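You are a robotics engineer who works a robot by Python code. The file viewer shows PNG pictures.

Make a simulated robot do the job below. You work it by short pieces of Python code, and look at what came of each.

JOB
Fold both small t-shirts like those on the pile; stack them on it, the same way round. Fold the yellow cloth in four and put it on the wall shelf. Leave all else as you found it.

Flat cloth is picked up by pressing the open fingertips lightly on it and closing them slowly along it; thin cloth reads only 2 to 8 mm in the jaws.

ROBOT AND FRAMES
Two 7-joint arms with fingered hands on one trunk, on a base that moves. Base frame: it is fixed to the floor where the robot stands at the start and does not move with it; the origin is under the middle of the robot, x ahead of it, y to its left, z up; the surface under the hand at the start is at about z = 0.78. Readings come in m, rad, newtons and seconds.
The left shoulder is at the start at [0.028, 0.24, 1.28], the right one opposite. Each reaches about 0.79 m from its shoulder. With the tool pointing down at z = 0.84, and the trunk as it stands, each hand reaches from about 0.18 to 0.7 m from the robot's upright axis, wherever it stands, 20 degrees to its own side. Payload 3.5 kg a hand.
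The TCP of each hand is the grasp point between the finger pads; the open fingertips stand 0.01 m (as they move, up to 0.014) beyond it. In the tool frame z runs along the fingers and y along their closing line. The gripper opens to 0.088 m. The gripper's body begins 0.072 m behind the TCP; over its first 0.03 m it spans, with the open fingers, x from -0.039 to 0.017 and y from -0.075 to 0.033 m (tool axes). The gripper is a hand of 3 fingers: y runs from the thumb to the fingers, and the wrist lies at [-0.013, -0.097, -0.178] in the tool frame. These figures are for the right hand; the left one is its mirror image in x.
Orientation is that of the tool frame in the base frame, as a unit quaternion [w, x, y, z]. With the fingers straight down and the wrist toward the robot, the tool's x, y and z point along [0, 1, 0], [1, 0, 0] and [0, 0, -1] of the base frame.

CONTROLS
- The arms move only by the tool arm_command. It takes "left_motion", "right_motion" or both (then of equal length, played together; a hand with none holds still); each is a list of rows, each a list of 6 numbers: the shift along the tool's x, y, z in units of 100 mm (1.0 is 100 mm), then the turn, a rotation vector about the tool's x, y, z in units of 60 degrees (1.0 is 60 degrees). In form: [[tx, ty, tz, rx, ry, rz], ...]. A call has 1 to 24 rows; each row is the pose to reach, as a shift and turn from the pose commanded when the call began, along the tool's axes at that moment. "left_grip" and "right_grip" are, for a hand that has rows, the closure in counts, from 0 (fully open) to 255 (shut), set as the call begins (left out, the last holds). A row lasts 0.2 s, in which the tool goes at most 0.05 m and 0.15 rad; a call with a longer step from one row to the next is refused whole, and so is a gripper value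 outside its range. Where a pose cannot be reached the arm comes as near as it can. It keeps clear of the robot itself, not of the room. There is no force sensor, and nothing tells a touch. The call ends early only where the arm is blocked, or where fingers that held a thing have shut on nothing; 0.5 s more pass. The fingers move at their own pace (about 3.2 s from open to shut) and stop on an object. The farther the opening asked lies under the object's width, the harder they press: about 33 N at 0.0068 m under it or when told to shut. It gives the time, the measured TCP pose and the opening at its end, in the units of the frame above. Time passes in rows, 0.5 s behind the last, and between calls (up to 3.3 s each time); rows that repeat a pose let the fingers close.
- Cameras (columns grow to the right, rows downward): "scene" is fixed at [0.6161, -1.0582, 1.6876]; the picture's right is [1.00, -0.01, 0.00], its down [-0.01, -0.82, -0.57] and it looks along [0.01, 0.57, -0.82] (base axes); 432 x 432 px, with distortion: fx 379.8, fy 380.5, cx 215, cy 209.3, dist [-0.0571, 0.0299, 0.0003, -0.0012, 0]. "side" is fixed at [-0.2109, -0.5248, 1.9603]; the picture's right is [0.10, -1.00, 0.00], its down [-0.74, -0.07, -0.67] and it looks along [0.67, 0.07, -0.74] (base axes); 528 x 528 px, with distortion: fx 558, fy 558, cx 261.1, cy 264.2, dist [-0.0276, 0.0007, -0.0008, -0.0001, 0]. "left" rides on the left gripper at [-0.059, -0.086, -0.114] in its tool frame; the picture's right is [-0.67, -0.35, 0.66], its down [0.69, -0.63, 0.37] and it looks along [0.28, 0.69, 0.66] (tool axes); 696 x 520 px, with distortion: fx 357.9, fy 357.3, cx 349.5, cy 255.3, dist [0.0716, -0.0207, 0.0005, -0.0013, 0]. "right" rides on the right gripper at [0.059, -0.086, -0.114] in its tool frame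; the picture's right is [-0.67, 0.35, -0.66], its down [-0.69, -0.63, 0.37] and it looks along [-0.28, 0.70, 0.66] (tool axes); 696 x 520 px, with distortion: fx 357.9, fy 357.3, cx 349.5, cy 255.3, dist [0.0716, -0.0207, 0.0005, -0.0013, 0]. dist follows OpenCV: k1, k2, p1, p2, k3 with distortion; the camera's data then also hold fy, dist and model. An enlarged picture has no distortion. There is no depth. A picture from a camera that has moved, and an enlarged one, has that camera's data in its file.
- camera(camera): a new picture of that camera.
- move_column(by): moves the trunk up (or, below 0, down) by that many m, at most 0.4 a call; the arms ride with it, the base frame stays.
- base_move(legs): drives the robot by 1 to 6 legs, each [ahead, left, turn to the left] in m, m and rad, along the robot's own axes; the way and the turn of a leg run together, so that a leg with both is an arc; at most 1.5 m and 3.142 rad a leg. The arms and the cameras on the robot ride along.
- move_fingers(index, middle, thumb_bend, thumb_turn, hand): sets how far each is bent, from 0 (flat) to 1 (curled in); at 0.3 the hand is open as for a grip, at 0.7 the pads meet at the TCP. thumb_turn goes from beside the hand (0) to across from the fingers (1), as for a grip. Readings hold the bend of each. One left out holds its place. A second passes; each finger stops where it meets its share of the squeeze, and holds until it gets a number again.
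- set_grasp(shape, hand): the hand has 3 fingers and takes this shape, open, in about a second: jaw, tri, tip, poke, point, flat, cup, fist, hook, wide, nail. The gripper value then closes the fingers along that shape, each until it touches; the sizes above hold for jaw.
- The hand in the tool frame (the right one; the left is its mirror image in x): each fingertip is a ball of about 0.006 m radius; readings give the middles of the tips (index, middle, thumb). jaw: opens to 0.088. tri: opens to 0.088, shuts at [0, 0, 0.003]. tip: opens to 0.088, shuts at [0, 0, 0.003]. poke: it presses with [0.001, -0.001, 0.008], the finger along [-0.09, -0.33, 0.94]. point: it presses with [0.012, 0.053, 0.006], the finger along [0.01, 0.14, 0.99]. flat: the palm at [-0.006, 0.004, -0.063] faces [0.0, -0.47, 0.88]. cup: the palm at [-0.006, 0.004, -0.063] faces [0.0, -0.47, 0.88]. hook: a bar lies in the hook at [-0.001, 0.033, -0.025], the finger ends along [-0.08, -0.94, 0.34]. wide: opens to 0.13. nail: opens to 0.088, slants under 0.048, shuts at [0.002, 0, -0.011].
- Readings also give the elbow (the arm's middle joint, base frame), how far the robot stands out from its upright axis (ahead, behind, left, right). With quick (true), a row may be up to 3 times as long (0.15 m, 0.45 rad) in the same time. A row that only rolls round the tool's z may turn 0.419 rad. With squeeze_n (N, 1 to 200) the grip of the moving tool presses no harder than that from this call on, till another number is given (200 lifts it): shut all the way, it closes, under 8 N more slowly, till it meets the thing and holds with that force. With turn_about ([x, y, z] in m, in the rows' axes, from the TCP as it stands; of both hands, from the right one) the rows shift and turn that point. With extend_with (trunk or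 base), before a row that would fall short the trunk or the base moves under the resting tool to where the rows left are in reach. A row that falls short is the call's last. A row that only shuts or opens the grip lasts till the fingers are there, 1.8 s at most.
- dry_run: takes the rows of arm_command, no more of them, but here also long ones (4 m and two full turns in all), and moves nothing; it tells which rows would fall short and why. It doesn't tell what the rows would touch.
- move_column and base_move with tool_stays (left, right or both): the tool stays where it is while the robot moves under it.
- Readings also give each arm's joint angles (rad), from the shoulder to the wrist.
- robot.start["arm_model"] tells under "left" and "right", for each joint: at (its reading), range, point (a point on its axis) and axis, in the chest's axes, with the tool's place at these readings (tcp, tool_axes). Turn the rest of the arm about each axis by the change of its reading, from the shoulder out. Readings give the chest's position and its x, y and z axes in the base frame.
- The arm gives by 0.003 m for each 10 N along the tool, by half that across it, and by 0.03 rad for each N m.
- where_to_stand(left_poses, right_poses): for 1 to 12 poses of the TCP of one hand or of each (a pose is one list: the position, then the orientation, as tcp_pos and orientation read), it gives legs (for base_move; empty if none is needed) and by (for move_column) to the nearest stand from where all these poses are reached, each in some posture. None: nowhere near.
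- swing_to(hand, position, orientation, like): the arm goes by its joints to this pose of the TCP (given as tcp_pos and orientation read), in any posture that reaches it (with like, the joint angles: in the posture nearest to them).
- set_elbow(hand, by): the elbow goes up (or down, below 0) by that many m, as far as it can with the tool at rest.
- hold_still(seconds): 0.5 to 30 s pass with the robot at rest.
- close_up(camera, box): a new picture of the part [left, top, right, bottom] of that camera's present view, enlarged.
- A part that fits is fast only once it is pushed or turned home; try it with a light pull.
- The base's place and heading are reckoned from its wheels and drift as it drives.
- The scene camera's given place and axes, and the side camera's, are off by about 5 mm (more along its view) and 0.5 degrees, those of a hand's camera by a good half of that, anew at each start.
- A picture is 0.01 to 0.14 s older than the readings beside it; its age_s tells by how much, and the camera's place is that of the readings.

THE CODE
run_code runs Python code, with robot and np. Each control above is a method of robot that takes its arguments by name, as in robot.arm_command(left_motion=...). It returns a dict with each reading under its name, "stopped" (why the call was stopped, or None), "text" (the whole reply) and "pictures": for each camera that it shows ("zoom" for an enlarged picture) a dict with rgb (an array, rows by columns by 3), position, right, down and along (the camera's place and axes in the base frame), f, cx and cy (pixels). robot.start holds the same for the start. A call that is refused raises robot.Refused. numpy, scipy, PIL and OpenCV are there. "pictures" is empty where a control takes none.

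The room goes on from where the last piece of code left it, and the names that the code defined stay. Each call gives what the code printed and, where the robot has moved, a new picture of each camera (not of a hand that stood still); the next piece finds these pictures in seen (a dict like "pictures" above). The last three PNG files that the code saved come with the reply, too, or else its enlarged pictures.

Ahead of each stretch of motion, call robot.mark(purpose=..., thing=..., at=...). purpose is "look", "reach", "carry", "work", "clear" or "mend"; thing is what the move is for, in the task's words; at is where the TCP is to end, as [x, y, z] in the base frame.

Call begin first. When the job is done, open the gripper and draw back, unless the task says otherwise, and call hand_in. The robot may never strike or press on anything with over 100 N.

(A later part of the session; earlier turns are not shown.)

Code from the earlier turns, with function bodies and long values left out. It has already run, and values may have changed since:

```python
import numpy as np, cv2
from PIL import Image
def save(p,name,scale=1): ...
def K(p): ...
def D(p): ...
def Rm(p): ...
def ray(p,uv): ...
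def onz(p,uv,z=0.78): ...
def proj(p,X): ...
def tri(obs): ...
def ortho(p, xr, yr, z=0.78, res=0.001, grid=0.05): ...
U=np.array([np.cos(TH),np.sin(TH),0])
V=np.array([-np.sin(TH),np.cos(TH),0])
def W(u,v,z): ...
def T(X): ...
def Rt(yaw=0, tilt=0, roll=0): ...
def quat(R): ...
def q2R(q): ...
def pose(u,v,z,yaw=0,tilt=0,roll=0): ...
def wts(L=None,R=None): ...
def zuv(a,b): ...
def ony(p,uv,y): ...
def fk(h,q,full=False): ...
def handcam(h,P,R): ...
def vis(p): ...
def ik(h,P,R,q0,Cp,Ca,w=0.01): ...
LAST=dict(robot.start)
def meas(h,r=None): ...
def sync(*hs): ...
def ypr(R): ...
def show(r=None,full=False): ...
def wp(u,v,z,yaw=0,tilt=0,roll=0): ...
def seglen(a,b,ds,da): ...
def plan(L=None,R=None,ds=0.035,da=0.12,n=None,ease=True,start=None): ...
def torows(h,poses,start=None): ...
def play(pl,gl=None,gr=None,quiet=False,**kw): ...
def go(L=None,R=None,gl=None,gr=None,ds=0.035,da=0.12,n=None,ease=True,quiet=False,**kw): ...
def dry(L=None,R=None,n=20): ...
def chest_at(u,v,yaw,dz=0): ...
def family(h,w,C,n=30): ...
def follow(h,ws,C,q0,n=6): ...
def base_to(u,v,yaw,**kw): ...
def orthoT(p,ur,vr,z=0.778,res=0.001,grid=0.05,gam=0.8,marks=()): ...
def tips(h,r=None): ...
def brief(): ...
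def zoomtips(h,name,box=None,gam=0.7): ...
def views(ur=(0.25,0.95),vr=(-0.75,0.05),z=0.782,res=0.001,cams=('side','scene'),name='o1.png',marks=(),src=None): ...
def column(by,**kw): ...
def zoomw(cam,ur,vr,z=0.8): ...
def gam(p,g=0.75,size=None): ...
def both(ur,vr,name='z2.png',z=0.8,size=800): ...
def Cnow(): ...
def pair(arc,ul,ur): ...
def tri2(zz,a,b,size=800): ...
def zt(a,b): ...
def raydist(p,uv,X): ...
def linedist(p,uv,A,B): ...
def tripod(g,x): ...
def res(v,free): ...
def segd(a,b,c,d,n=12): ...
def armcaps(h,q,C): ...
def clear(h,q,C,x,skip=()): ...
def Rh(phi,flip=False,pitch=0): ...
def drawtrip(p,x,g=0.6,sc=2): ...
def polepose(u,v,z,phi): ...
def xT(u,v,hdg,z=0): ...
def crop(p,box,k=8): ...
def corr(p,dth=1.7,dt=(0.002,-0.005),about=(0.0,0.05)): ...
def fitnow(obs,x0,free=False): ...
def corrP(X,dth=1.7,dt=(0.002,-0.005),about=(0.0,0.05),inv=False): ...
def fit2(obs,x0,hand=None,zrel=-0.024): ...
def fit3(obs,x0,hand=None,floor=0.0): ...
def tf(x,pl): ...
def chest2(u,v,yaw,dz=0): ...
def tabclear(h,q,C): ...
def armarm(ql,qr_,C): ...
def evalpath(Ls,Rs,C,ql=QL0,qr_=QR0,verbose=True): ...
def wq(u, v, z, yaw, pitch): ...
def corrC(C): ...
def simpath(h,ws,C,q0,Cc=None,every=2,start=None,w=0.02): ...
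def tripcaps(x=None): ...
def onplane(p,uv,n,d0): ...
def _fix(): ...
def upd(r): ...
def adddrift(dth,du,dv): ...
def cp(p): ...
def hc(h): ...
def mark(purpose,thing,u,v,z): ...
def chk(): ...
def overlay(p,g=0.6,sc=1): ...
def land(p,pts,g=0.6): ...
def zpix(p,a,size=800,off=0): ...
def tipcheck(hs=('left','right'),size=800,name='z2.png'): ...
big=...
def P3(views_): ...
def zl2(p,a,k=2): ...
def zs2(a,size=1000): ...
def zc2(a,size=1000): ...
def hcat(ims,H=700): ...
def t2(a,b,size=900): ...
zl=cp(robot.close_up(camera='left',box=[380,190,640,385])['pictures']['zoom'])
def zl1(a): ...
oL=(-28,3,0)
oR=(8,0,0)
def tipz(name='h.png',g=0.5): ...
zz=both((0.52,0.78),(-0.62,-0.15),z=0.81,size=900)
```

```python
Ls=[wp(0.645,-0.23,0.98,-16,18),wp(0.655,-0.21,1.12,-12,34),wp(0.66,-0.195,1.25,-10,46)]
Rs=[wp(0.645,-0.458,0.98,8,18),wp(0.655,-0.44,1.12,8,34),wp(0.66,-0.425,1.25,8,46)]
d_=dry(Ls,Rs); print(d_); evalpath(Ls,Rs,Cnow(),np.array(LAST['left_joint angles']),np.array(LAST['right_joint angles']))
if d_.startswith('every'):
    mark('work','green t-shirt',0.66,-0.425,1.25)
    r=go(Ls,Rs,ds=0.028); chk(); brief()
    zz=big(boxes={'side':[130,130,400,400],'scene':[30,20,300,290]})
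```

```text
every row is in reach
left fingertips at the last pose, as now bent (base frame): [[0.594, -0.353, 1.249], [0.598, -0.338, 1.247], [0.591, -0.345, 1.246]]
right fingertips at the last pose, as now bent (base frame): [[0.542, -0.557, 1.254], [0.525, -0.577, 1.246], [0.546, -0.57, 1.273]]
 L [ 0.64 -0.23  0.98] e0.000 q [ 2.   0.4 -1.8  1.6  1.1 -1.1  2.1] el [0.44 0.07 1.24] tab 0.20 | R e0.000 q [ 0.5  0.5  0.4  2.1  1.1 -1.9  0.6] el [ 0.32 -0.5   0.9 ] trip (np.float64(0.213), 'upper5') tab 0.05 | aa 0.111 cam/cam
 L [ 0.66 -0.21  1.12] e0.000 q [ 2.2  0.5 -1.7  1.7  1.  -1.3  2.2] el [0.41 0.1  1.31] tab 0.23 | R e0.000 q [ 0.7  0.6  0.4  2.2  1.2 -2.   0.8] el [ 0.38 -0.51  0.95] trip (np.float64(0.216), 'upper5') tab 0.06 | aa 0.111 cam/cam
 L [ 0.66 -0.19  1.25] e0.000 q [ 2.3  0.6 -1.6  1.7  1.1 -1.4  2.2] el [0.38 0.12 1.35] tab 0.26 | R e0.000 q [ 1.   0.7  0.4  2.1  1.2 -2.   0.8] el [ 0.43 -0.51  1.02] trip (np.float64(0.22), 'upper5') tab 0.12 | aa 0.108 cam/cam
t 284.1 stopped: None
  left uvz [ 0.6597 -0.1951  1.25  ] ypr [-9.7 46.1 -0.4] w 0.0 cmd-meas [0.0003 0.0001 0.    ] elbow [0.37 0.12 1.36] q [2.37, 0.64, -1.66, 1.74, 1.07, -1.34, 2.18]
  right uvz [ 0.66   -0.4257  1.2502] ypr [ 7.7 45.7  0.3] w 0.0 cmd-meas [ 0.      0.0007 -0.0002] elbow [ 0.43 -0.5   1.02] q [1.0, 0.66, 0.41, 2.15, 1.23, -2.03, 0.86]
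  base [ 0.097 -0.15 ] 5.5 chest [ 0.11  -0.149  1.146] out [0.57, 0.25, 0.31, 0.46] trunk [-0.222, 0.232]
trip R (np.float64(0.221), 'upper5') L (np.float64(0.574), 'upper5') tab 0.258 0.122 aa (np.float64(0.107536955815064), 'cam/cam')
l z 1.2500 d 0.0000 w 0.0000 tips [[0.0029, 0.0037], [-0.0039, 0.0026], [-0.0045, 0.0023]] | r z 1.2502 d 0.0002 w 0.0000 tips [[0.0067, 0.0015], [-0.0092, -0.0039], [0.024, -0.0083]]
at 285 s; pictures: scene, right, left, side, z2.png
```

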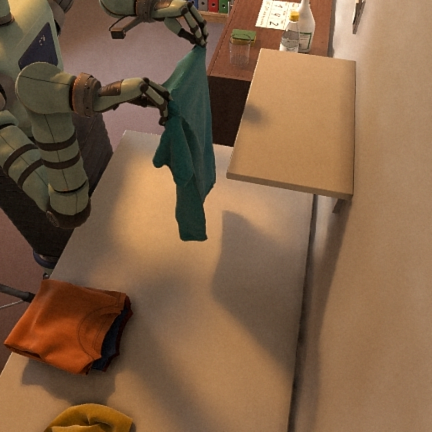

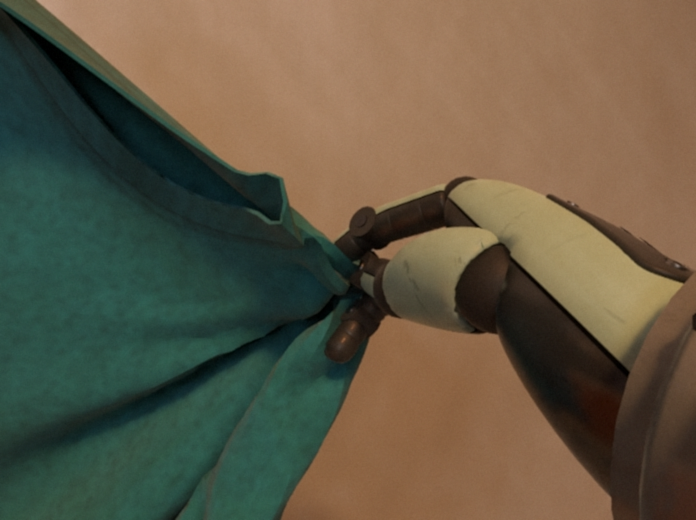

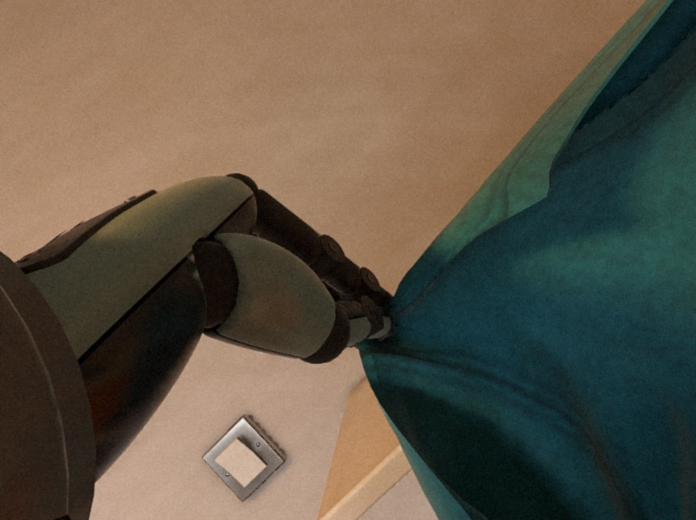

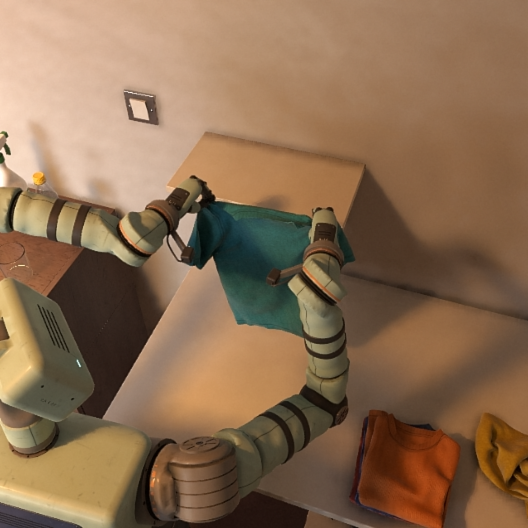

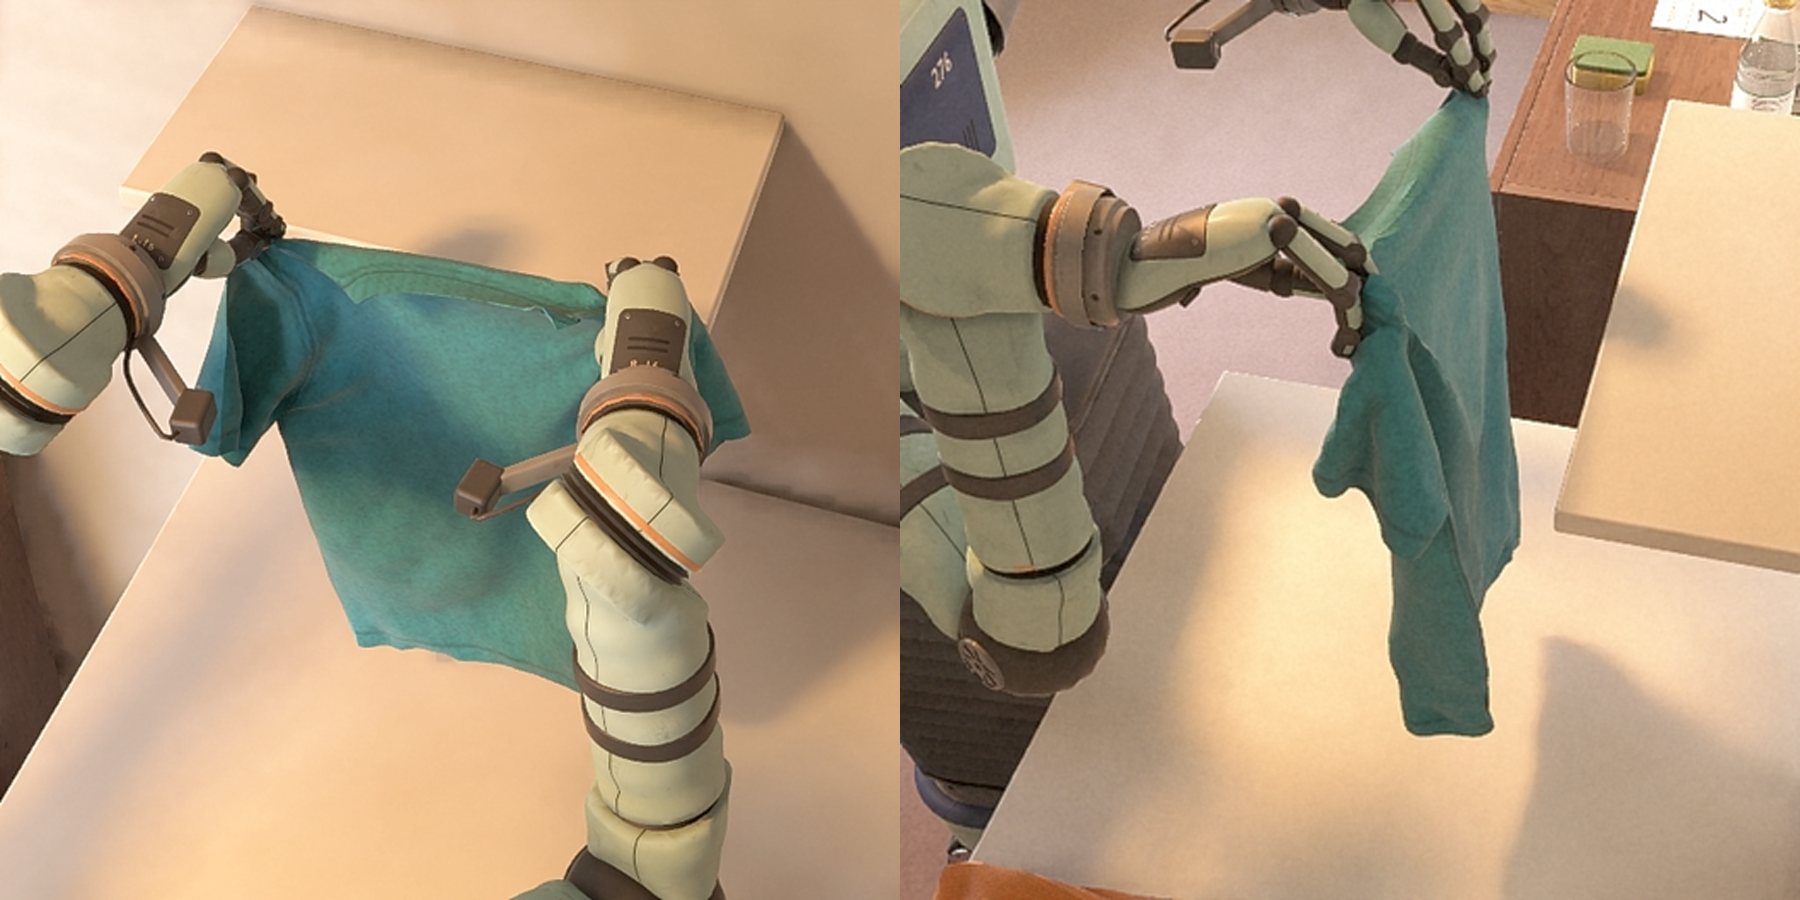

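```python
print('hemL',t2((358,645),(1518,545)))
for vv in (-0.42,-0.45,-0.48): print(onplane(*zc2((1405,730),900),V,vv).round(3),onplane(*zc2((1493,725),900),V,vv).round(3))
for uu in (0.64,0.66,0.68): print(onplane(*zs2((358,645),900),U,uu).round(3),onplane(*zs2((570,688),900),U,uu).round(3))
def lay(us,zs,tl,yl,yr,vl=-0.185,vr=-0.415):
    return [wp(u_,vl,z_,a_,t_) for u_,z_,t_,a_ in zip(us,zs,tl,yl)],[wp(u_,vr,z_,a_,t_) for u_,z_,t_,a_ in zip(us,zs,tl,yr)]
Ls,Rs=lay([0.72,0.66,0.57,0.49,0.43,0.40],[1.245,1.17,1.07,0.97,0.88,0.82],[48,42,32,22,12,5],[-10,-12,-18,-28,-38,-45],[8,10,18,28,38,45])
print(dry(Ls,Rs)); evalpath(Ls,Rs,Cnow(),np.array(LAST['left_joint angles']),np.array(LAST['right_joint angles']))
```

```text
hemL ([0.69, -0.223, 0.829], 0.0085)
[ 0.647 -0.42   0.826] [ 0.72  -0.42   0.861]
[ 0.66  -0.45   0.881] [ 0.728 -0.45   0.914]
[ 0.672 -0.48   0.936] [ 0.736 -0.48   0.967]
[ 0.64  -0.25   0.887] [ 0.64  -0.406  0.907]
[ 0.66  -0.241  0.857] [ 0.66  -0.402  0.878]
[ 0.68  -0.233  0.828] [ 0.68  -0.397  0.849]
every row is in reach
left fingertips at the last pose, as now bent (base frame): [[0.34, -0.278, 0.816], [0.35, -0.265, 0.816], [0.341, -0.27, 0.817]]
right fingertips at the last pose, as now bent (base frame): [[0.286, -0.481, 0.819], [0.282, -0.507, 0.823], [0.306, -0.483, 0.831]]
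 L [ 0.72 -0.19  1.25] e0.000 q [ 2.3  0.6 -1.7  1.5  0.9 -1.2  2.1] el [0.4  0.11 1.34] tab 0.20 | R e0.000 q [ 1.   0.6  0.3  2.   1.  -1.7  0.6] el [ 0.44 -0.49  1.02] trip (np.float64(0.221), 'upper5') tab 0.13 | aa 0.108 cam/cam
 L [ 0.66 -0.18  1.17] e0.000 q [ 2.3  0.6 -1.7  1.8  0.9 -1.3  2.3] el [0.4  0.13 1.33] tab 0.23 | R e0.000 q [ 0.8  0.6  0.4  2.2  1.2 -1.9  0.8] el [ 0.39 -0.51  0.97] trip (np.float64(0.218), 'upper5') tab 0.07 | aa 0.118 cam/cam
 L [ 0.57 -0.18  1.07] e0.000 q [ 2.2  0.6 -1.8  2.1  1.  -1.5  2.5] el [0.41 0.13 1.31] tab 0.30 | R e0.000 q [ 0.4  0.6  0.5  2.5  1.4 -1.9  0.8] el [ 0.3  -0.54  0.91] trip (np.float64(0.212), 'upper5') tab 0.03 | aa 0.150 fing/fing
 L [ 0.49 -0.19  0.97] e0.000 q [ 2.   0.5 -1.8  2.3  0.8 -1.5  2.5] el [0.43 0.13 1.26] tab 0.24 | R e0.000 q [-0.8  1.5  0.6  2.5  0.8 -0.5  1. ] el [ 0.15 -0.68  1.17] trip (np.float64(0.091), 'upper6') tab 0.19 | aa 0.150 fing/fing
 L [ 0.43 -0.18  0.88] e0.000 q [ 1.9  0.4 -1.9  2.3  0.7 -1.4  2.4] el [0.45 0.11 1.21] tab 0.17 | R e0.000 q [-0.8  1.6  0.3  2.5  0.6 -0.3  0.8] el [ 0.16 -0.68  1.18] trip (np.float64(0.099), 'fore6') tab 0.13 | aa 0.150 fing/fing
 L [ 0.4  -0.18  0.82] e0.000 q [ 1.8  0.3 -2.   2.2  0.6 -1.2  2.3] el [0.45 0.09 1.17] tab 0.13 | R e0.000 q [-0.5  1.6 -0.1  2.4  0.6 -0.4  0.7] el [ 0.18 -0.68  1.16] trip (np.float64(0.098), 'fore6') tab 0.09 | aa 0.150 fing/fing
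at 290 s; pictures: scene, side
```

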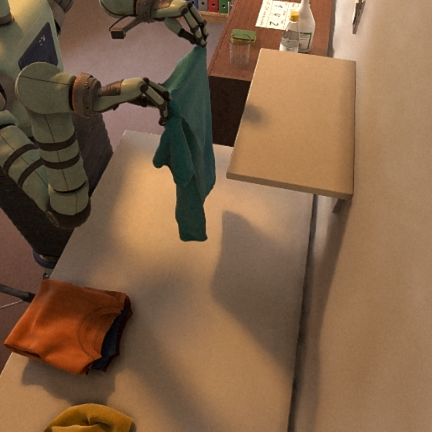

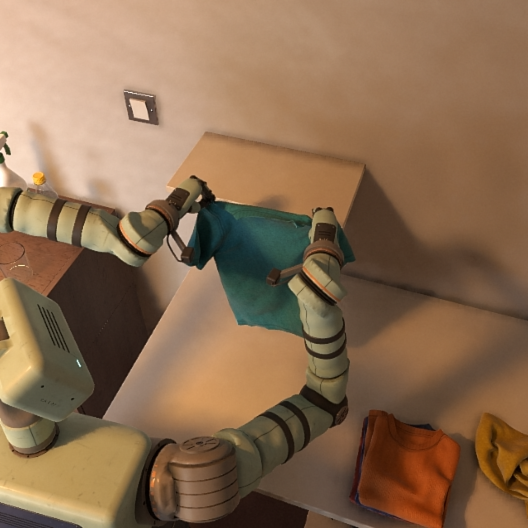

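```python
def dense(Ls,Rs,n=3,start=None):
    pl=plan(Ls,Rs,n=n*len(Ls),ease=False,start=start); return pl['left'],pl['right']
def evalq(Ls,Rs,C,ql,qr,every=3,start=None):
    a_,b_=dense(Ls,Rs,start=start)
    for i,(wl,wr) in enumerate(zip(a_,b_)):
        ql,el,pl=ik('left',*wl,ql,*C,w=0.02); qr,er,pr=ik('right',*wr,qr,*C,w=0.02)
        if i%every==every-1: print(' L',T(wl[0]).round(2),'e%.3f'%el,ql.round(1),'el',T(pl[3]).round(2),'tab %.2f'%tabclear('left',ql,C),'| R',T(wr[0]).round(2),'e%.3f'%er,qr.round(1),'el',T(pr[3]).round(2),'trip %.2f'%clear('right',qr,C,None)[0],'tab %.2f'%tabclear('right',qr,C),'| aa %.3f %s'%armarm(ql,qr,C))
    return ql,qr
QL=lambda: np.array(LAST['left_joint angles']); QR=lambda: np.array(LAST['right_joint angles'])
Ls,Rs=lay([0.71,0.65,0.56,0.48,0.42,0.375],[1.245,1.17,1.07,0.97,0.89,0.83],[50,42,30,18,8,3],[-12,-14,-18,-24,-30,-35],[6,6,8,10,12,15])
for st in [(0.02,-0.12,-10,0),(0.02,-0.12,-10,0.1),(0.04,-0.13,-15,0.12),(0.08,-0.13,-10,0.22)]:
    print(st); evalq(Ls,Rs,chest2(*st),QL(),QR())
```

```text
(0.02, -0.12, -10, 0)
 L [ 0.68 -0.18  1.21] e0.000 [ 2.2  0.8 -1.8  1.7  0.9 -1.2  2.1] el [0.39 0.13 1.32] tab 0.22 | R [ 0.68 -0.42  1.21] e0.000 [ 1.2  0.4  0.1  1.5  0.8 -1.3  0.4] el [ 0.31 -0.47  1.04] trip 0.13 tab 0.16 | aa 0.111 cam/cam
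 L [ 0.62 -0.18  1.13] e0.000 [ 2.2  0.9 -1.8  1.9  1.  -1.4  2.3] el [0.39 0.14 1.31] tab 0.27 | R [ 0.62 -0.42  1.13] e0.000 [ 1.   0.4  0.1  1.8  0.9 -1.6  0.6] el [ 0.27 -0.48  0.98] trip 0.13 tab 0.12 | aa 0.117 cam/cam
 L [ 0.55 -0.18  1.06] e0.000 [ 2.1  0.8 -1.8  2.1  1.  -1.4  2.4] el [0.4  0.14 1.3 ] tab 0.31 | R [ 0.55 -0.42  1.06] e0.000 [ 0.8  0.4  0.1  2.   1.1 -1.8  0.7] el [ 0.22 -0.49  0.94] trip 0.13 tab 0.12 | aa 0.126 cam/cam
 L [ 0.49 -0.18  0.99] e0.000 [ 2.   0.8 -1.9  2.2  1.  -1.5  2.5] el [0.41 0.12 1.27] tab 0.26 | R [ 0.49 -0.42  0.99] e0.000 [ 0.6  0.4  0.1  2.2  1.2 -1.8  0.7] el [ 0.16 -0.5   0.9 ] trip 0.13 tab 0.14 | aa 0.135 cam/cam
 L [ 0.43 -0.19  0.91] e0.000 [ 1.9  0.7 -1.9  2.3  1.  -1.4  2.5] el [0.43 0.1  1.23] tab 0.20 | R [ 0.43 -0.42  0.91] e0.000 [ 0.3  0.5  0.   2.3  1.2 -1.9  0.7] el [ 0.1  -0.5   0.88] trip 0.10 tab 0.15 | aa 0.142 cam/cam
 L [ 0.38 -0.18  0.83] e0.000 [ 1.8  0.5 -2.   2.2  0.9 -1.4  2.5] el [0.44 0.07 1.17] tab 0.15 | R [ 0.38 -0.42  0.83] e0.000 [ 0.1  0.4 -0.   2.3  1.1 -1.8  0.5] el [ 0.03 -0.49  0.86] trip 0.07 tab 0.14 | aa 0.144 palm/palm
(0.02, -0.12, -10, 0.1)
 L [ 0.68 -0.18  1.21] e0.000 [ 2.   0.7 -1.9  1.6  0.7 -1.2  2.4] el [0.39 0.12 1.37] tab 0.22 | R [ 0.68 -0.42  1.21] e0.000 [ 0.9  0.3  0.   1.5  0.7 -1.   0.3] el [ 0.26 -0.46  1.09] trip 0.12 tab 0.22 | aa 0.111 cam/cam
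 L [ 0.62 -0.18  1.13] e0.000 [ 1.9  0.7 -1.9  1.8  0.7 -1.4  2.4] el [0.4  0.12 1.36] tab 0.27 | R [ 0.62 -0.42  1.13] e0.000 [ 0.7  0.3  0.   1.7  0.8 -1.2  0.3] el [ 0.21 -0.47  1.04] trip 0.11 tab 0.20 | aa 0.117 cam/cam
 L [ 0.55 -0.18  1.06] e0.000 [ 1.8  0.7 -1.9  2.   0.8 -1.4  2.5] el [0.4  0.12 1.33] tab 0.31 | R [ 0.55 -0.42  1.06] e0.000 [ 0.5  0.4 -0.   1.9  0.8 -1.3  0.4] el [ 0.15 -0.47  1.  ] trip 0.11 tab 0.20 | aa 0.126 cam/cam
 L [ 0.49 -0.18  0.99] e0.000 [ 1.7  0.6 -2.   2.   0.7 -1.4  2.5] el [0.41 0.11 1.3 ] tab 0.26 | R [ 0.49 -0.42  0.99] e0.000 [ 0.3  0.4 -0.   2.   0.9 -1.4  0.4] el [ 0.1  -0.48  0.98] trip 0.10 tab 0.20 | aa 0.135 cam/cam
 L [ 0.43 -0.19  0.91] e0.000 [ 1.6  0.5 -2.   2.   0.7 -1.3  2.5] el [0.41 0.09 1.25] tab 0.20 | R [ 0.43 -0.42  0.91] e0.000 [ 0.1  0.4 -0.1  2.   0.9 -1.4  0.3] el [ 0.04 -0.48  0.97] trip 0.09 tab 0.18 | aa 0.142 cam/cam
 L [ 0.38 -0.18  0.83] e0.000 [ 1.5  0.4 -2.1  1.9  0.6 -1.3  2.5] el [0.4  0.07 1.2 ] tab 0.15 | R [ 0.38 -0.42  0.83] e0.000 [-0.   0.4 -0.2  2.   0.9 -1.3  0.2] el [-0.01 -0.47  0.96] trip 0.08 tab 0.14 | aa 0.144 palm/palm
(0.04, -0.13, -15, 0.12)
 L [ 0.68 -0.18  1.21] e0.000 [ 1.9  0.8 -1.9  1.8  0.6 -1.4  2.5] el [0.43 0.12 1.39] tab 0.22 | R [ 0.68 -0.42  1.21] e0.000 [ 0.9  0.2 -0.1  1.4  0.7 -0.9  0.2] el [ 0.25 -0.46  1.1 ] trip 0.11 tab 0.22 | aa 0.111 cam/cam
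 L [ 0.62 -0.18  1.13] e0.000 [ 1.8  0.8 -1.9  2.   0.7 -1.5  2.6] el [0.43 0.12 1.37] tab 0.27 | R [ 0.62 -0.42  1.13] e0.000 [ 0.7  0.3 -0.1  1.7  0.7 -1.1  0.3] el [ 0.2  -0.47  1.05] trip 0.11 tab 0.21 | aa 0.117 cam/cam
 L [ 0.55 -0.18  1.06] e0.000 [ 1.7  0.8 -2.   2.1  0.7 -1.6  2.6] el [0.44 0.11 1.34] tab 0.30 | R [ 0.55 -0.42  1.06] e0.000 [ 0.5  0.3 -0.1  1.9  0.8 -1.3  0.4] el [ 0.14 -0.47  1.02] trip 0.10 tab 0.21 | aa 0.126 cam/cam
 L [ 0.49 -0.18  0.99] e0.000 [ 1.6  0.7 -2.   2.1  0.7 -1.6  2.7] el [0.45 0.09 1.3 ] tab 0.26 | R [ 0.49 -0.42  0.99] e0.000 [ 0.3  0.3 -0.2  1.9  0.8 -1.3  0.3] el [ 0.09 -0.48  0.99] trip 0.09 tab 0.21 | aa 0.135 cam/cam
 L [ 0.43 -0.19  0.91] e0.000 [ 1.5  0.6 -2.1  2.1  0.7 -1.5  2.6] el [0.45 0.07 1.25] tab 0.20 | R [ 0.43 -0.42  0.91] e0.000 [ 0.1  0.4 -0.2  2.   0.8 -1.3  0.3] el [ 0.04 -0.48  0.98] trip 0.08 tab 0.19 | aa 0.142 cam/cam
 L [ 0.38 -0.18  0.83] e0.000 [ 1.4  0.4 -2.1  2.   0.6 -1.4  2.6] el [0.43 0.04 1.2 ] tab 0.15 | R [ 0.38 -0.42  0.83] e0.000 [ 0.   0.4 -0.3  1.9  0.8 -1.2  0.2] el [-0.01 -0.48  0.98] trip 0.07 tab 0.14 | aa 0.144 palm/palm
(0.08, -0.13, -10, 0.22)
 L [ 0.68 -0.18  1.21] e0.000 [ 1.7  0.6 -2.   1.7  0.5 -1.5  2.7] el [0.44 0.09 1.43] tab 0.22 | R [ 0.68 -0.42  1.21] e0.000 [ 0.5  0.3 -0.1  1.5  0.6 -0.7  0.1] el [ 0.23 -0.46  1.14] trip 0.15 tab 0.22 | aa 0.111 cam/cam
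 L [ 0.62 -0.18  1.13] e0.000 [ 1.6  0.5 -2.   1.8  0.5 -1.5  2.7] el [0.44 0.09 1.4 ] tab 0.27 | R [ 0.62 -0.42  1.13] e0.000 [ 0.3  0.3 -0.1  1.7  0.6 -0.9  0.2] el [ 0.17 -0.46  1.11] trip 0.13 tab 0.26 | aa 0.117 cam/cam
 L [ 0.55 -0.18  1.06] e0.000 [ 1.5  0.5 -2.   1.8  0.6 -1.6  2.7] el [0.44 0.09 1.37] tab 0.30 | R [ 0.55 -0.42  1.06] e0.000 [ 0.1  0.3 -0.1  1.8  0.7 -0.9  0.2] el [ 0.11 -0.47  1.09] trip 0.10 tab 0.25 | aa 0.126 cam/cam
 L [ 0.49 -0.18  0.99] e0.000 [ 1.4  0.4 -2.1  1.8  0.5 -1.5  2.7] el [0.44 0.07 1.32] tab 0.26 | R [ 0.49 -0.42  0.99] e0.000 [-0.   0.4 -0.2  1.8  0.7 -0.9  0.1] el [ 0.06 -0.47  1.08] trip 0.08 tab 0.23 | aa 0.135 cam/cam
 L [ 0.43 -0.19  0.91] e0.000 [ 1.3  0.3 -2.2  1.7  0.5 -1.3  2.7] el [0.42 0.05 1.28] tab 0.20 | R [ 0.43 -0.42  0.91] e0.000 [-0.1  0.4 -0.2  1.8  0.7 -0.9  0.1] el [ 0.03 -0.47  1.08] trip 0.06 tab 0.19 | aa 0.142 cam/cam
 L [ 0.38 -0.18  0.83] e0.000 [ 1.1  0.1 -2.3  1.5  0.4 -1.2  2.6] el [0.39 0.03 1.23] tab 0.15 | R [ 0.38 -0.42  0.83] e0.000 [-0.2  0.4 -0.3  1.6  0.7 -0.8 -0.1] el [ 0.   -0.47  1.09] trip 0.04 tab 0.14 | aa 0.144 palm/palm
at 290 s; pictures: none, as the robot has not moved
```

```python
mark('work','green t-shirt',0.66,-0.425,1.25)
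r=base_to(0.02,-0.105,-6,tool_stays='both'); chk()
Ls,Rs=lay([0.705,0.695,0.63,0.55,0.48,0.42,0.37],[1.245,1.205,1.15,1.06,0.97,0.895,0.84],[50,47,40,30,18,8,3],[-12,-12,-14,-18,-24,-28,-30],[6,6,6,8,10,12,15])
print(dry(Ls,Rs,n=24)); _=evalq(Ls,Rs,Cnow(),QL(),QR())
```

```text
t 293.4 stopped: None
  left uvz [ 0.6618 -0.1947  1.2502] ypr [-10.1  46.1   0. ] w 0.0 cmd-meas [0. 0. 0.] elbow [0.36 0.12 1.34] q [2.3, 0.68, -1.73, 1.54, 1.05, -1.28, 2.08]
  right uvz [ 0.6623 -0.4255  1.25  ] ypr [ 7.8 45.9  0.3] w 0.0 cmd-meas [0. 0. 0.] elbow [ 0.33 -0.47  1.05] q [1.2, 0.52, 0.22, 1.64, 0.98, -1.53, 0.44]
  base [ 0.021 -0.106] -5.4 chest [ 0.036 -0.108  1.145] out [0.69, 0.25, 0.32, 0.39] trunk [-0.222, 0.233]
trip R (np.float64(0.157), 'upper5') L (np.float64(0.585), 'fore5') tab 0.255 0.168 aa (np.float64(0.10838951265408978), 'cam/cam')
every row is in reach
left fingertips at the last pose, as now bent (base frame): [[0.315, -0.274, 0.835], [0.31, -0.25, 0.844], [0.317, -0.267, 0.839]]
right fingertips at the last pose, as now bent (base frame): [[0.255, -0.483, 0.843], [0.245, -0.496, 0.844], [0.287, -0.488, 0.856]]
 L [ 0.7  -0.19  1.21] e0.000 [ 2.2  0.7 -1.8  1.5  0.9 -1.2  2.1] el [0.38 0.12 1.31] tab 0.21 | R [ 0.7  -0.41  1.21] e0.000 [ 1.1  0.5  0.2  1.6  0.8 -1.3  0.4] el [ 0.33 -0.45  1.03] trip 0.16 tab 0.16 | aa 0.108 cam/cam
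 L [ 0.63 -0.18  1.15] e0.000 [ 2.2  0.7 -1.8  1.7  0.9 -1.3  2.2] el [0.38 0.14 1.31] tab 0.26 | R [ 0.63 -0.42  1.15] e0.000 [ 1.   0.5  0.2  1.8  0.9 -1.6  0.5] el [ 0.3  -0.46  0.98] trip 0.16 tab 0.13 | aa 0.112 cam/cam
 L [ 0.58 -0.19  1.09] e0.000 [ 2.2  0.7 -1.8  1.9  1.  -1.4  2.3] el [0.39 0.14 1.3 ] tab 0.30 | R [ 0.58 -0.42  1.09] e0.000 [ 0.8  0.5  0.2  2.   1.1 -1.7  0.6] el [ 0.25 -0.47  0.94] trip 0.15 tab 0.11 | aa 0.120 cam/cam
 L [ 0.53 -0.18  1.03] e0.000 [ 2.1  0.7 -1.8  2.1  1.  -1.4  2.4] el [0.39 0.13 1.29] tab 0.29 | R [ 0.53 -0.42  1.03] e0.000 [ 0.6  0.5  0.2  2.2  1.2 -1.8  0.7] el [ 0.21 -0.48  0.91] trip 0.15 tab 0.12 | aa 0.129 cam/cam
 L [ 0.48 -0.18  0.97] e0.000 [ 2.   0.6 -1.8  2.1  1.  -1.4  2.4] el [0.41 0.12 1.26] tab 0.24 | R [ 0.48 -0.42  0.97] e0.000 [ 0.4  0.5  0.2  2.3  1.2 -1.9  0.7] el [ 0.15 -0.49  0.89] trip 0.14 tab 0.15 | aa 0.136 cam/cam
 L [ 0.42 -0.18  0.9 ] e0.000 [ 1.9  0.5 -1.9  2.2  1.  -1.4  2.5] el [0.41 0.1  1.23] tab 0.20 | R [ 0.42 -0.42  0.9 ] e0.000 [ 0.2  0.4  0.2  2.3  1.2 -1.9  0.6] el [ 0.09 -0.48  0.87] trip 0.11 tab 0.16 | aa 0.139 cam/cam
 L [ 0.37 -0.19  0.84] e0.000 [ 1.8  0.4 -1.9  2.2  1.  -1.5  2.5] el [0.42 0.07 1.18] tab 0.16 | R [ 0.37 -0.42  0.84] e0.000 [-0.   0.4  0.2  2.4  1.2 -1.8  0.5] el [ 0.03 -0.47  0.86] trip 0.09 tab 0.16 | aa 0.142 cam/cam
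at 294 s; pictures: scene, side
```

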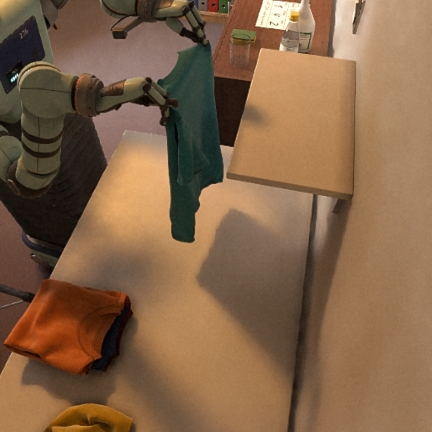

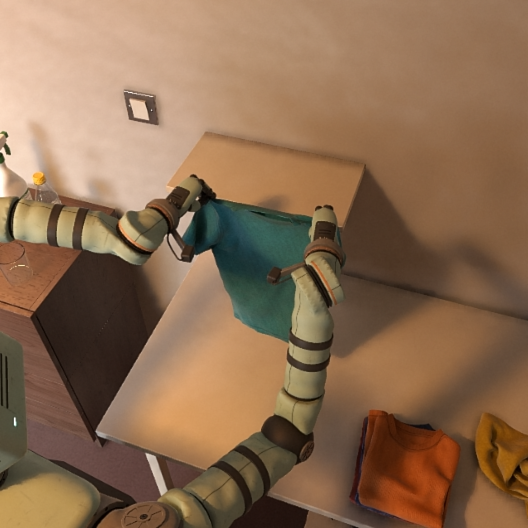

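```python
mark('work','green t-shirt',0.42,-0.415,0.895)
r=go(Ls[:2],Rs[:2],ds=0.016,quiet=True)
i0=gam(robot.close_up(camera='scene',box=[30,20,300,290])['pictures']['zoom'],size=700)
r=go(Ls[2:6],Rs[2:6],ds=0.042,ease=False); chk()
zz=both((0.35,0.8),(-0.55,-0.05),z=0.79,size=900)
Image.fromarray(i0).save('h.png')
```

```text
t 299.9 stopped: None
  left uvz [ 0.4196 -0.1856  0.8945] ypr [-28.1   8.   -0.1] w 0.0 cmd-meas [0.0004 0.0006 0.0005] elbow [0.41 0.1  1.22] q [1.91, 0.52, -1.87, 2.16, 1.0, -1.41, 2.45]
  right uvz [ 0.4198 -0.415   0.8948] ypr [12.1  8.1  0.2] w 0.0 cmd-meas [0.0002 0.     0.0002] elbow [ 0.09 -0.48  0.87] q [0.2, 0.43, 0.18, 2.34, 1.23, -1.93, 0.62]
  base [ 0.021 -0.106] -5.4 chest [ 0.034 -0.108  1.146] out [0.47, 0.25, 0.32, 0.43] trunk [-0.222, 0.233]
trip R (np.float64(0.107), 'fore0') L (np.float64(0.497), 'cam5') tab 0.193 0.162 aa (np.float64(0.13823517975637906), 'cam/cam')
at 300 s; pictures: scene, right, left, side, z2.png, h.png
```

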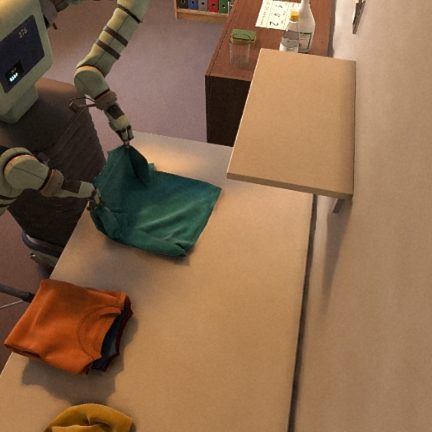

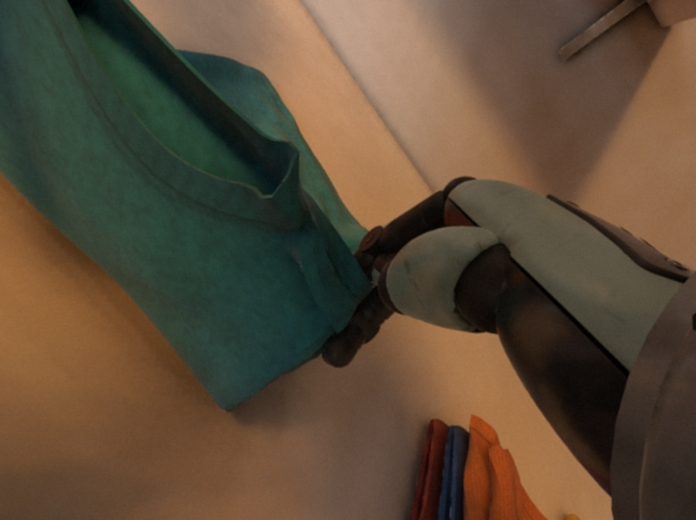

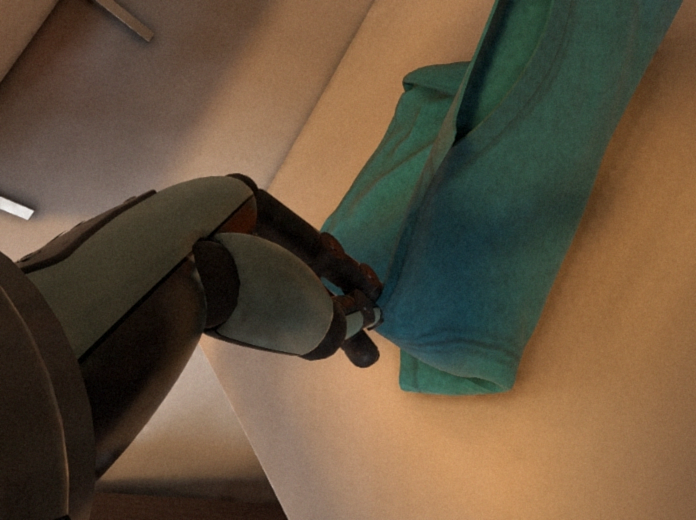

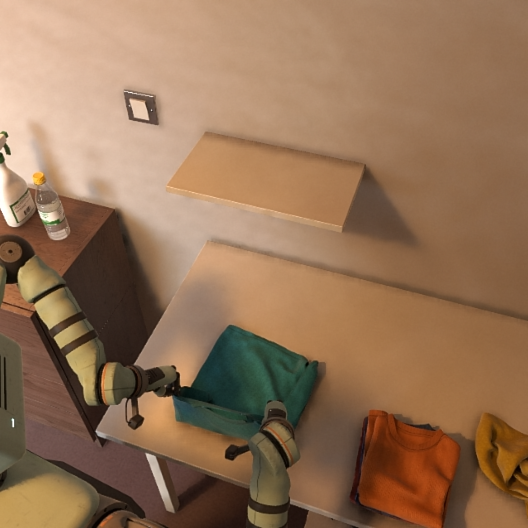

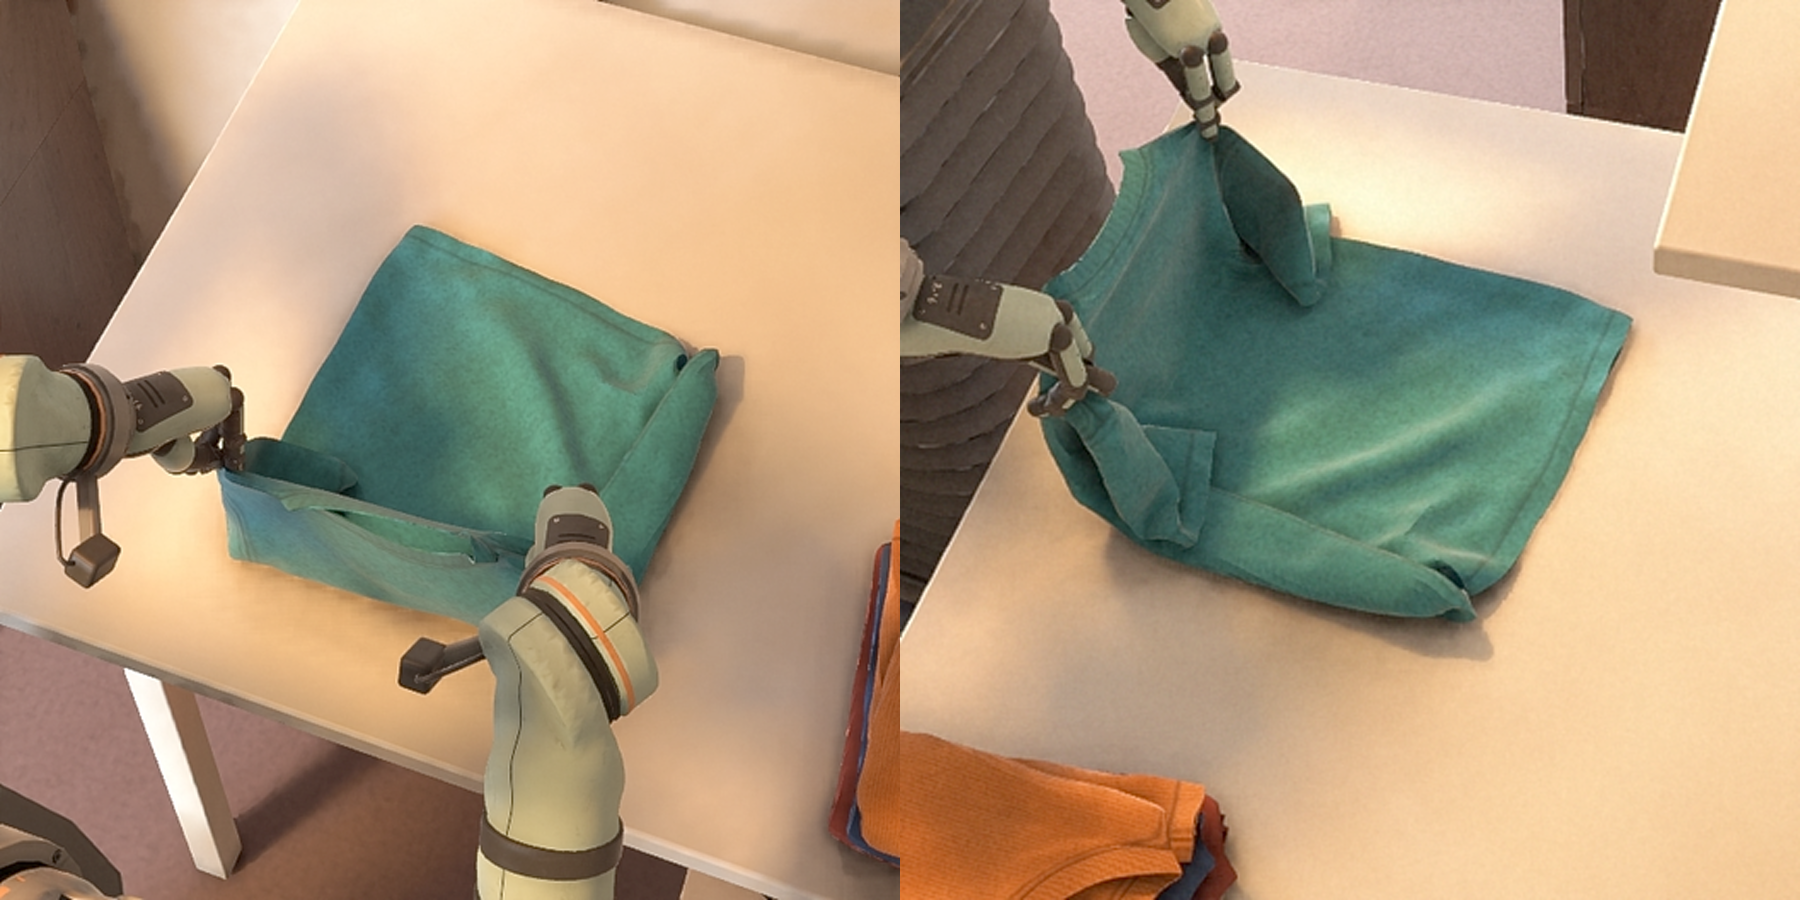

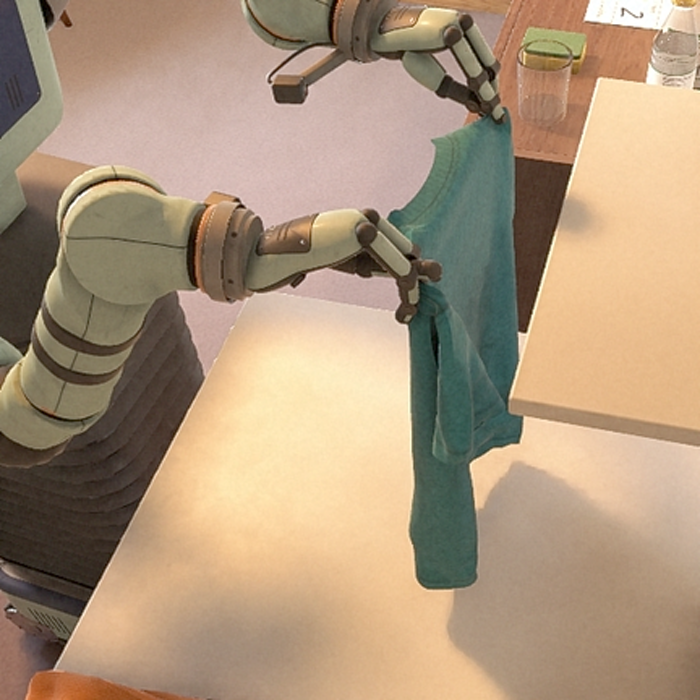

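```python
_=views((0.28,0.85),(-0.6,-0.0),z=0.78,res=0.0008)
Ls,Rs=lay([0.385,0.355,0.35],[0.865,0.83,0.805],[5,3,3],[-30,-32,-32],[14,16,16],-0.18,-0.42)
print(dry(Ls,Rs,n=8)); _=evalq(Ls,Rs,Cnow(),QL(),QR())
```

```text
every row is in reach
left fingertips at the last pose, as now bent (base frame): [[0.297, -0.264, 0.8], [0.293, -0.24, 0.809], [0.298, -0.257, 0.804]]
right fingertips at the last pose, as now bent (base frame): [[0.234, -0.483, 0.808], [0.224, -0.496, 0.809], [0.267, -0.489, 0.821]]
 L [ 0.39 -0.18  0.87] e0.000 [ 1.9  0.5 -1.9  2.2  1.  -1.4  2.5] el [0.42 0.09 1.2 ] tab 0.18 | R [ 0.39 -0.42  0.87] e0.000 [ 0.1  0.4  0.2  2.4  1.2 -1.9  0.5] el [ 0.05 -0.48  0.87] trip 0.09 tab 0.16 | aa 0.151 cam/cam
 L [ 0.36 -0.18  0.84] e0.000 [ 1.8  0.4 -1.9  2.2  0.9 -1.5  2.5] el [0.42 0.08 1.18] tab 0.16 | R [ 0.36 -0.42  0.84] e0.000 [-0.   0.4  0.2  2.4  1.2 -1.8  0.4] el [ 0.02 -0.46  0.86] trip 0.10 tab 0.16 | aa 0.154 palm/palm
 L [ 0.35 -0.18  0.8 ] e0.000 [ 1.7  0.3 -2.   2.1  0.9 -1.5  2.6] el [0.42 0.07 1.15] tab 0.14 | R [ 0.35 -0.42  0.8 ] e0.000 [-0.1  0.3  0.2  2.3  1.1 -1.7  0.2] el [-0.01 -0.44  0.86] trip 0.11 tab 0.13 | aa 0.154 palm/palm
at 300 s; pictures: scene, side, o1.png
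```

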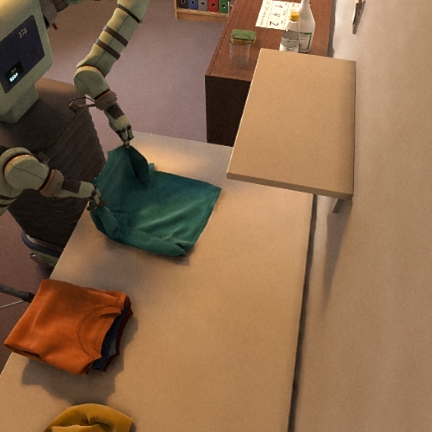

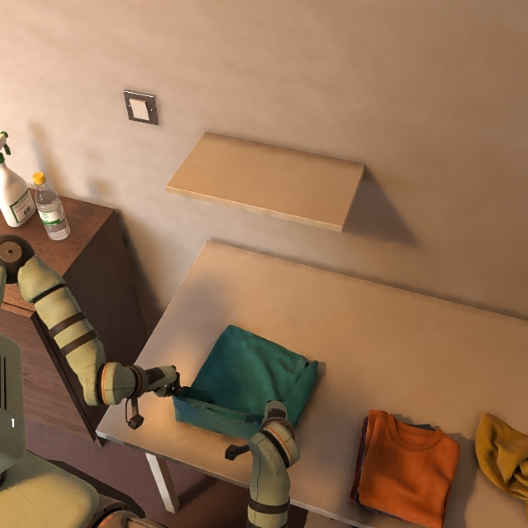

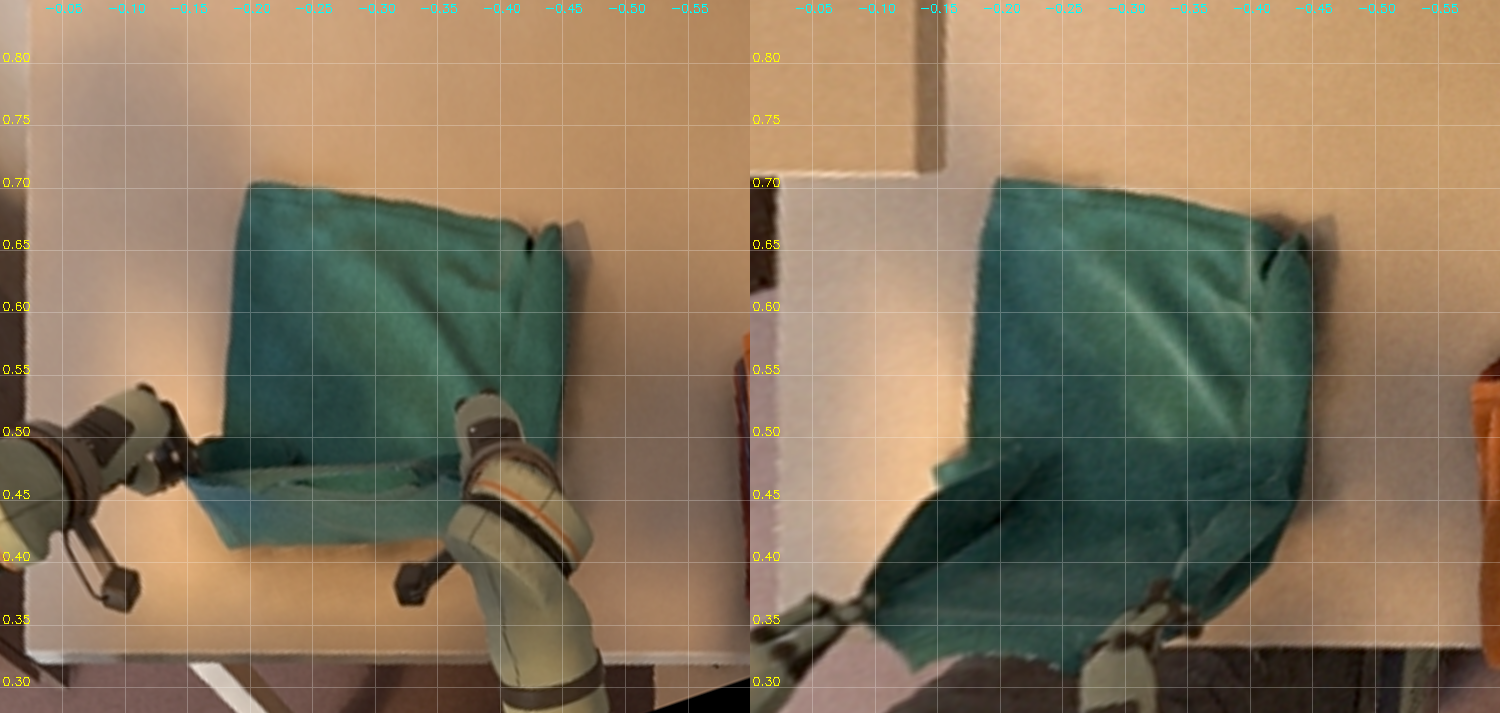

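```python
mark('work','green t-shirt',0.345,-0.42,0.81)
Ls,Rs=lay([0.38,0.35,0.345],[0.865,0.83,0.812],[5,3,3],[-30,-32,-32],[14,16,16],-0.182,-0.418)
r=go(Ls,Rs,ds=0.02,quiet=True); chk()
i1=np.hstack([gam(hc('left'),0.55),gam(hc('right'),0.55)])
mark('clear','green t-shirt',0.40,-0.43,0.89)
r=go([wp(0.345,-0.182,0.818,-32,3)],[wp(0.345,-0.418,0.818,16,3)],gl=130,gr=130,n=7,quiet=True); brief()
r=go([wp(0.35,-0.18,0.86,-32,3),wp(0.42,-0.16,0.90,-35,4)],[wp(0.35,-0.42,0.86,16,3),wp(0.42,-0.44,0.90,16,4)],ds=0.028); chk()
Image.fromarray(i1).save('h.png')
zz=both((0.3,0.75),(-0.55,-0.08),z=0.79,size=900)
```

```text
trip R (np.float64(0.115), 'fore0') L (np.float64(0.472), 'cam0') tab 0.145 0.144 aa (np.float64(0.148580814853922), 'palm/palm')
l z 0.8177 d -0.0003 w 0.0432 tips [[0.028, 0.0029], [0.0281, 0.0036], [-0.0284, 0.0024]] | r z 0.8178 d -0.0002 w 0.0428 tips [[0.0264, 0.0039], [0.0274, 0.0028], [-0.0286, 0.002]]
t 307.1 stopped: None
  left uvz [ 0.4199 -0.1604  0.9004] ypr [-34.8   3.8  -0.1] w 0.0432 cmd-meas [ 0.0001  0.0004 -0.0004] elbow [0.41 0.14 1.24] q [1.94, 0.65, -1.9, 2.22, 0.96, -1.19, 2.22]
  right uvz [ 0.4199 -0.4402  0.8998] ypr [16.1  3.8  0.2] w 0.0428 cmd-meas [0.0001 0.0002 0.0002] elbow [ 0.1  -0.51  0.89] q [0.24, 0.55, 0.22, 2.26, 1.43, -1.99, 0.62]
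  base [ 0.021 -0.106] -5.4 chest [ 0.035 -0.108  1.145] out [0.49, 0.25, 0.35, 0.47] trunk [-0.222, 0.233]
trip R (np.float64(0.094), 'upper0') L (np.float64(0.521), 'cam5') tab 0.205 0.146 aa (np.float64(0.19508064311738466), 'palm/palm')
at 308 s; pictures: scene, right, left, side, h.png, z2.png
```

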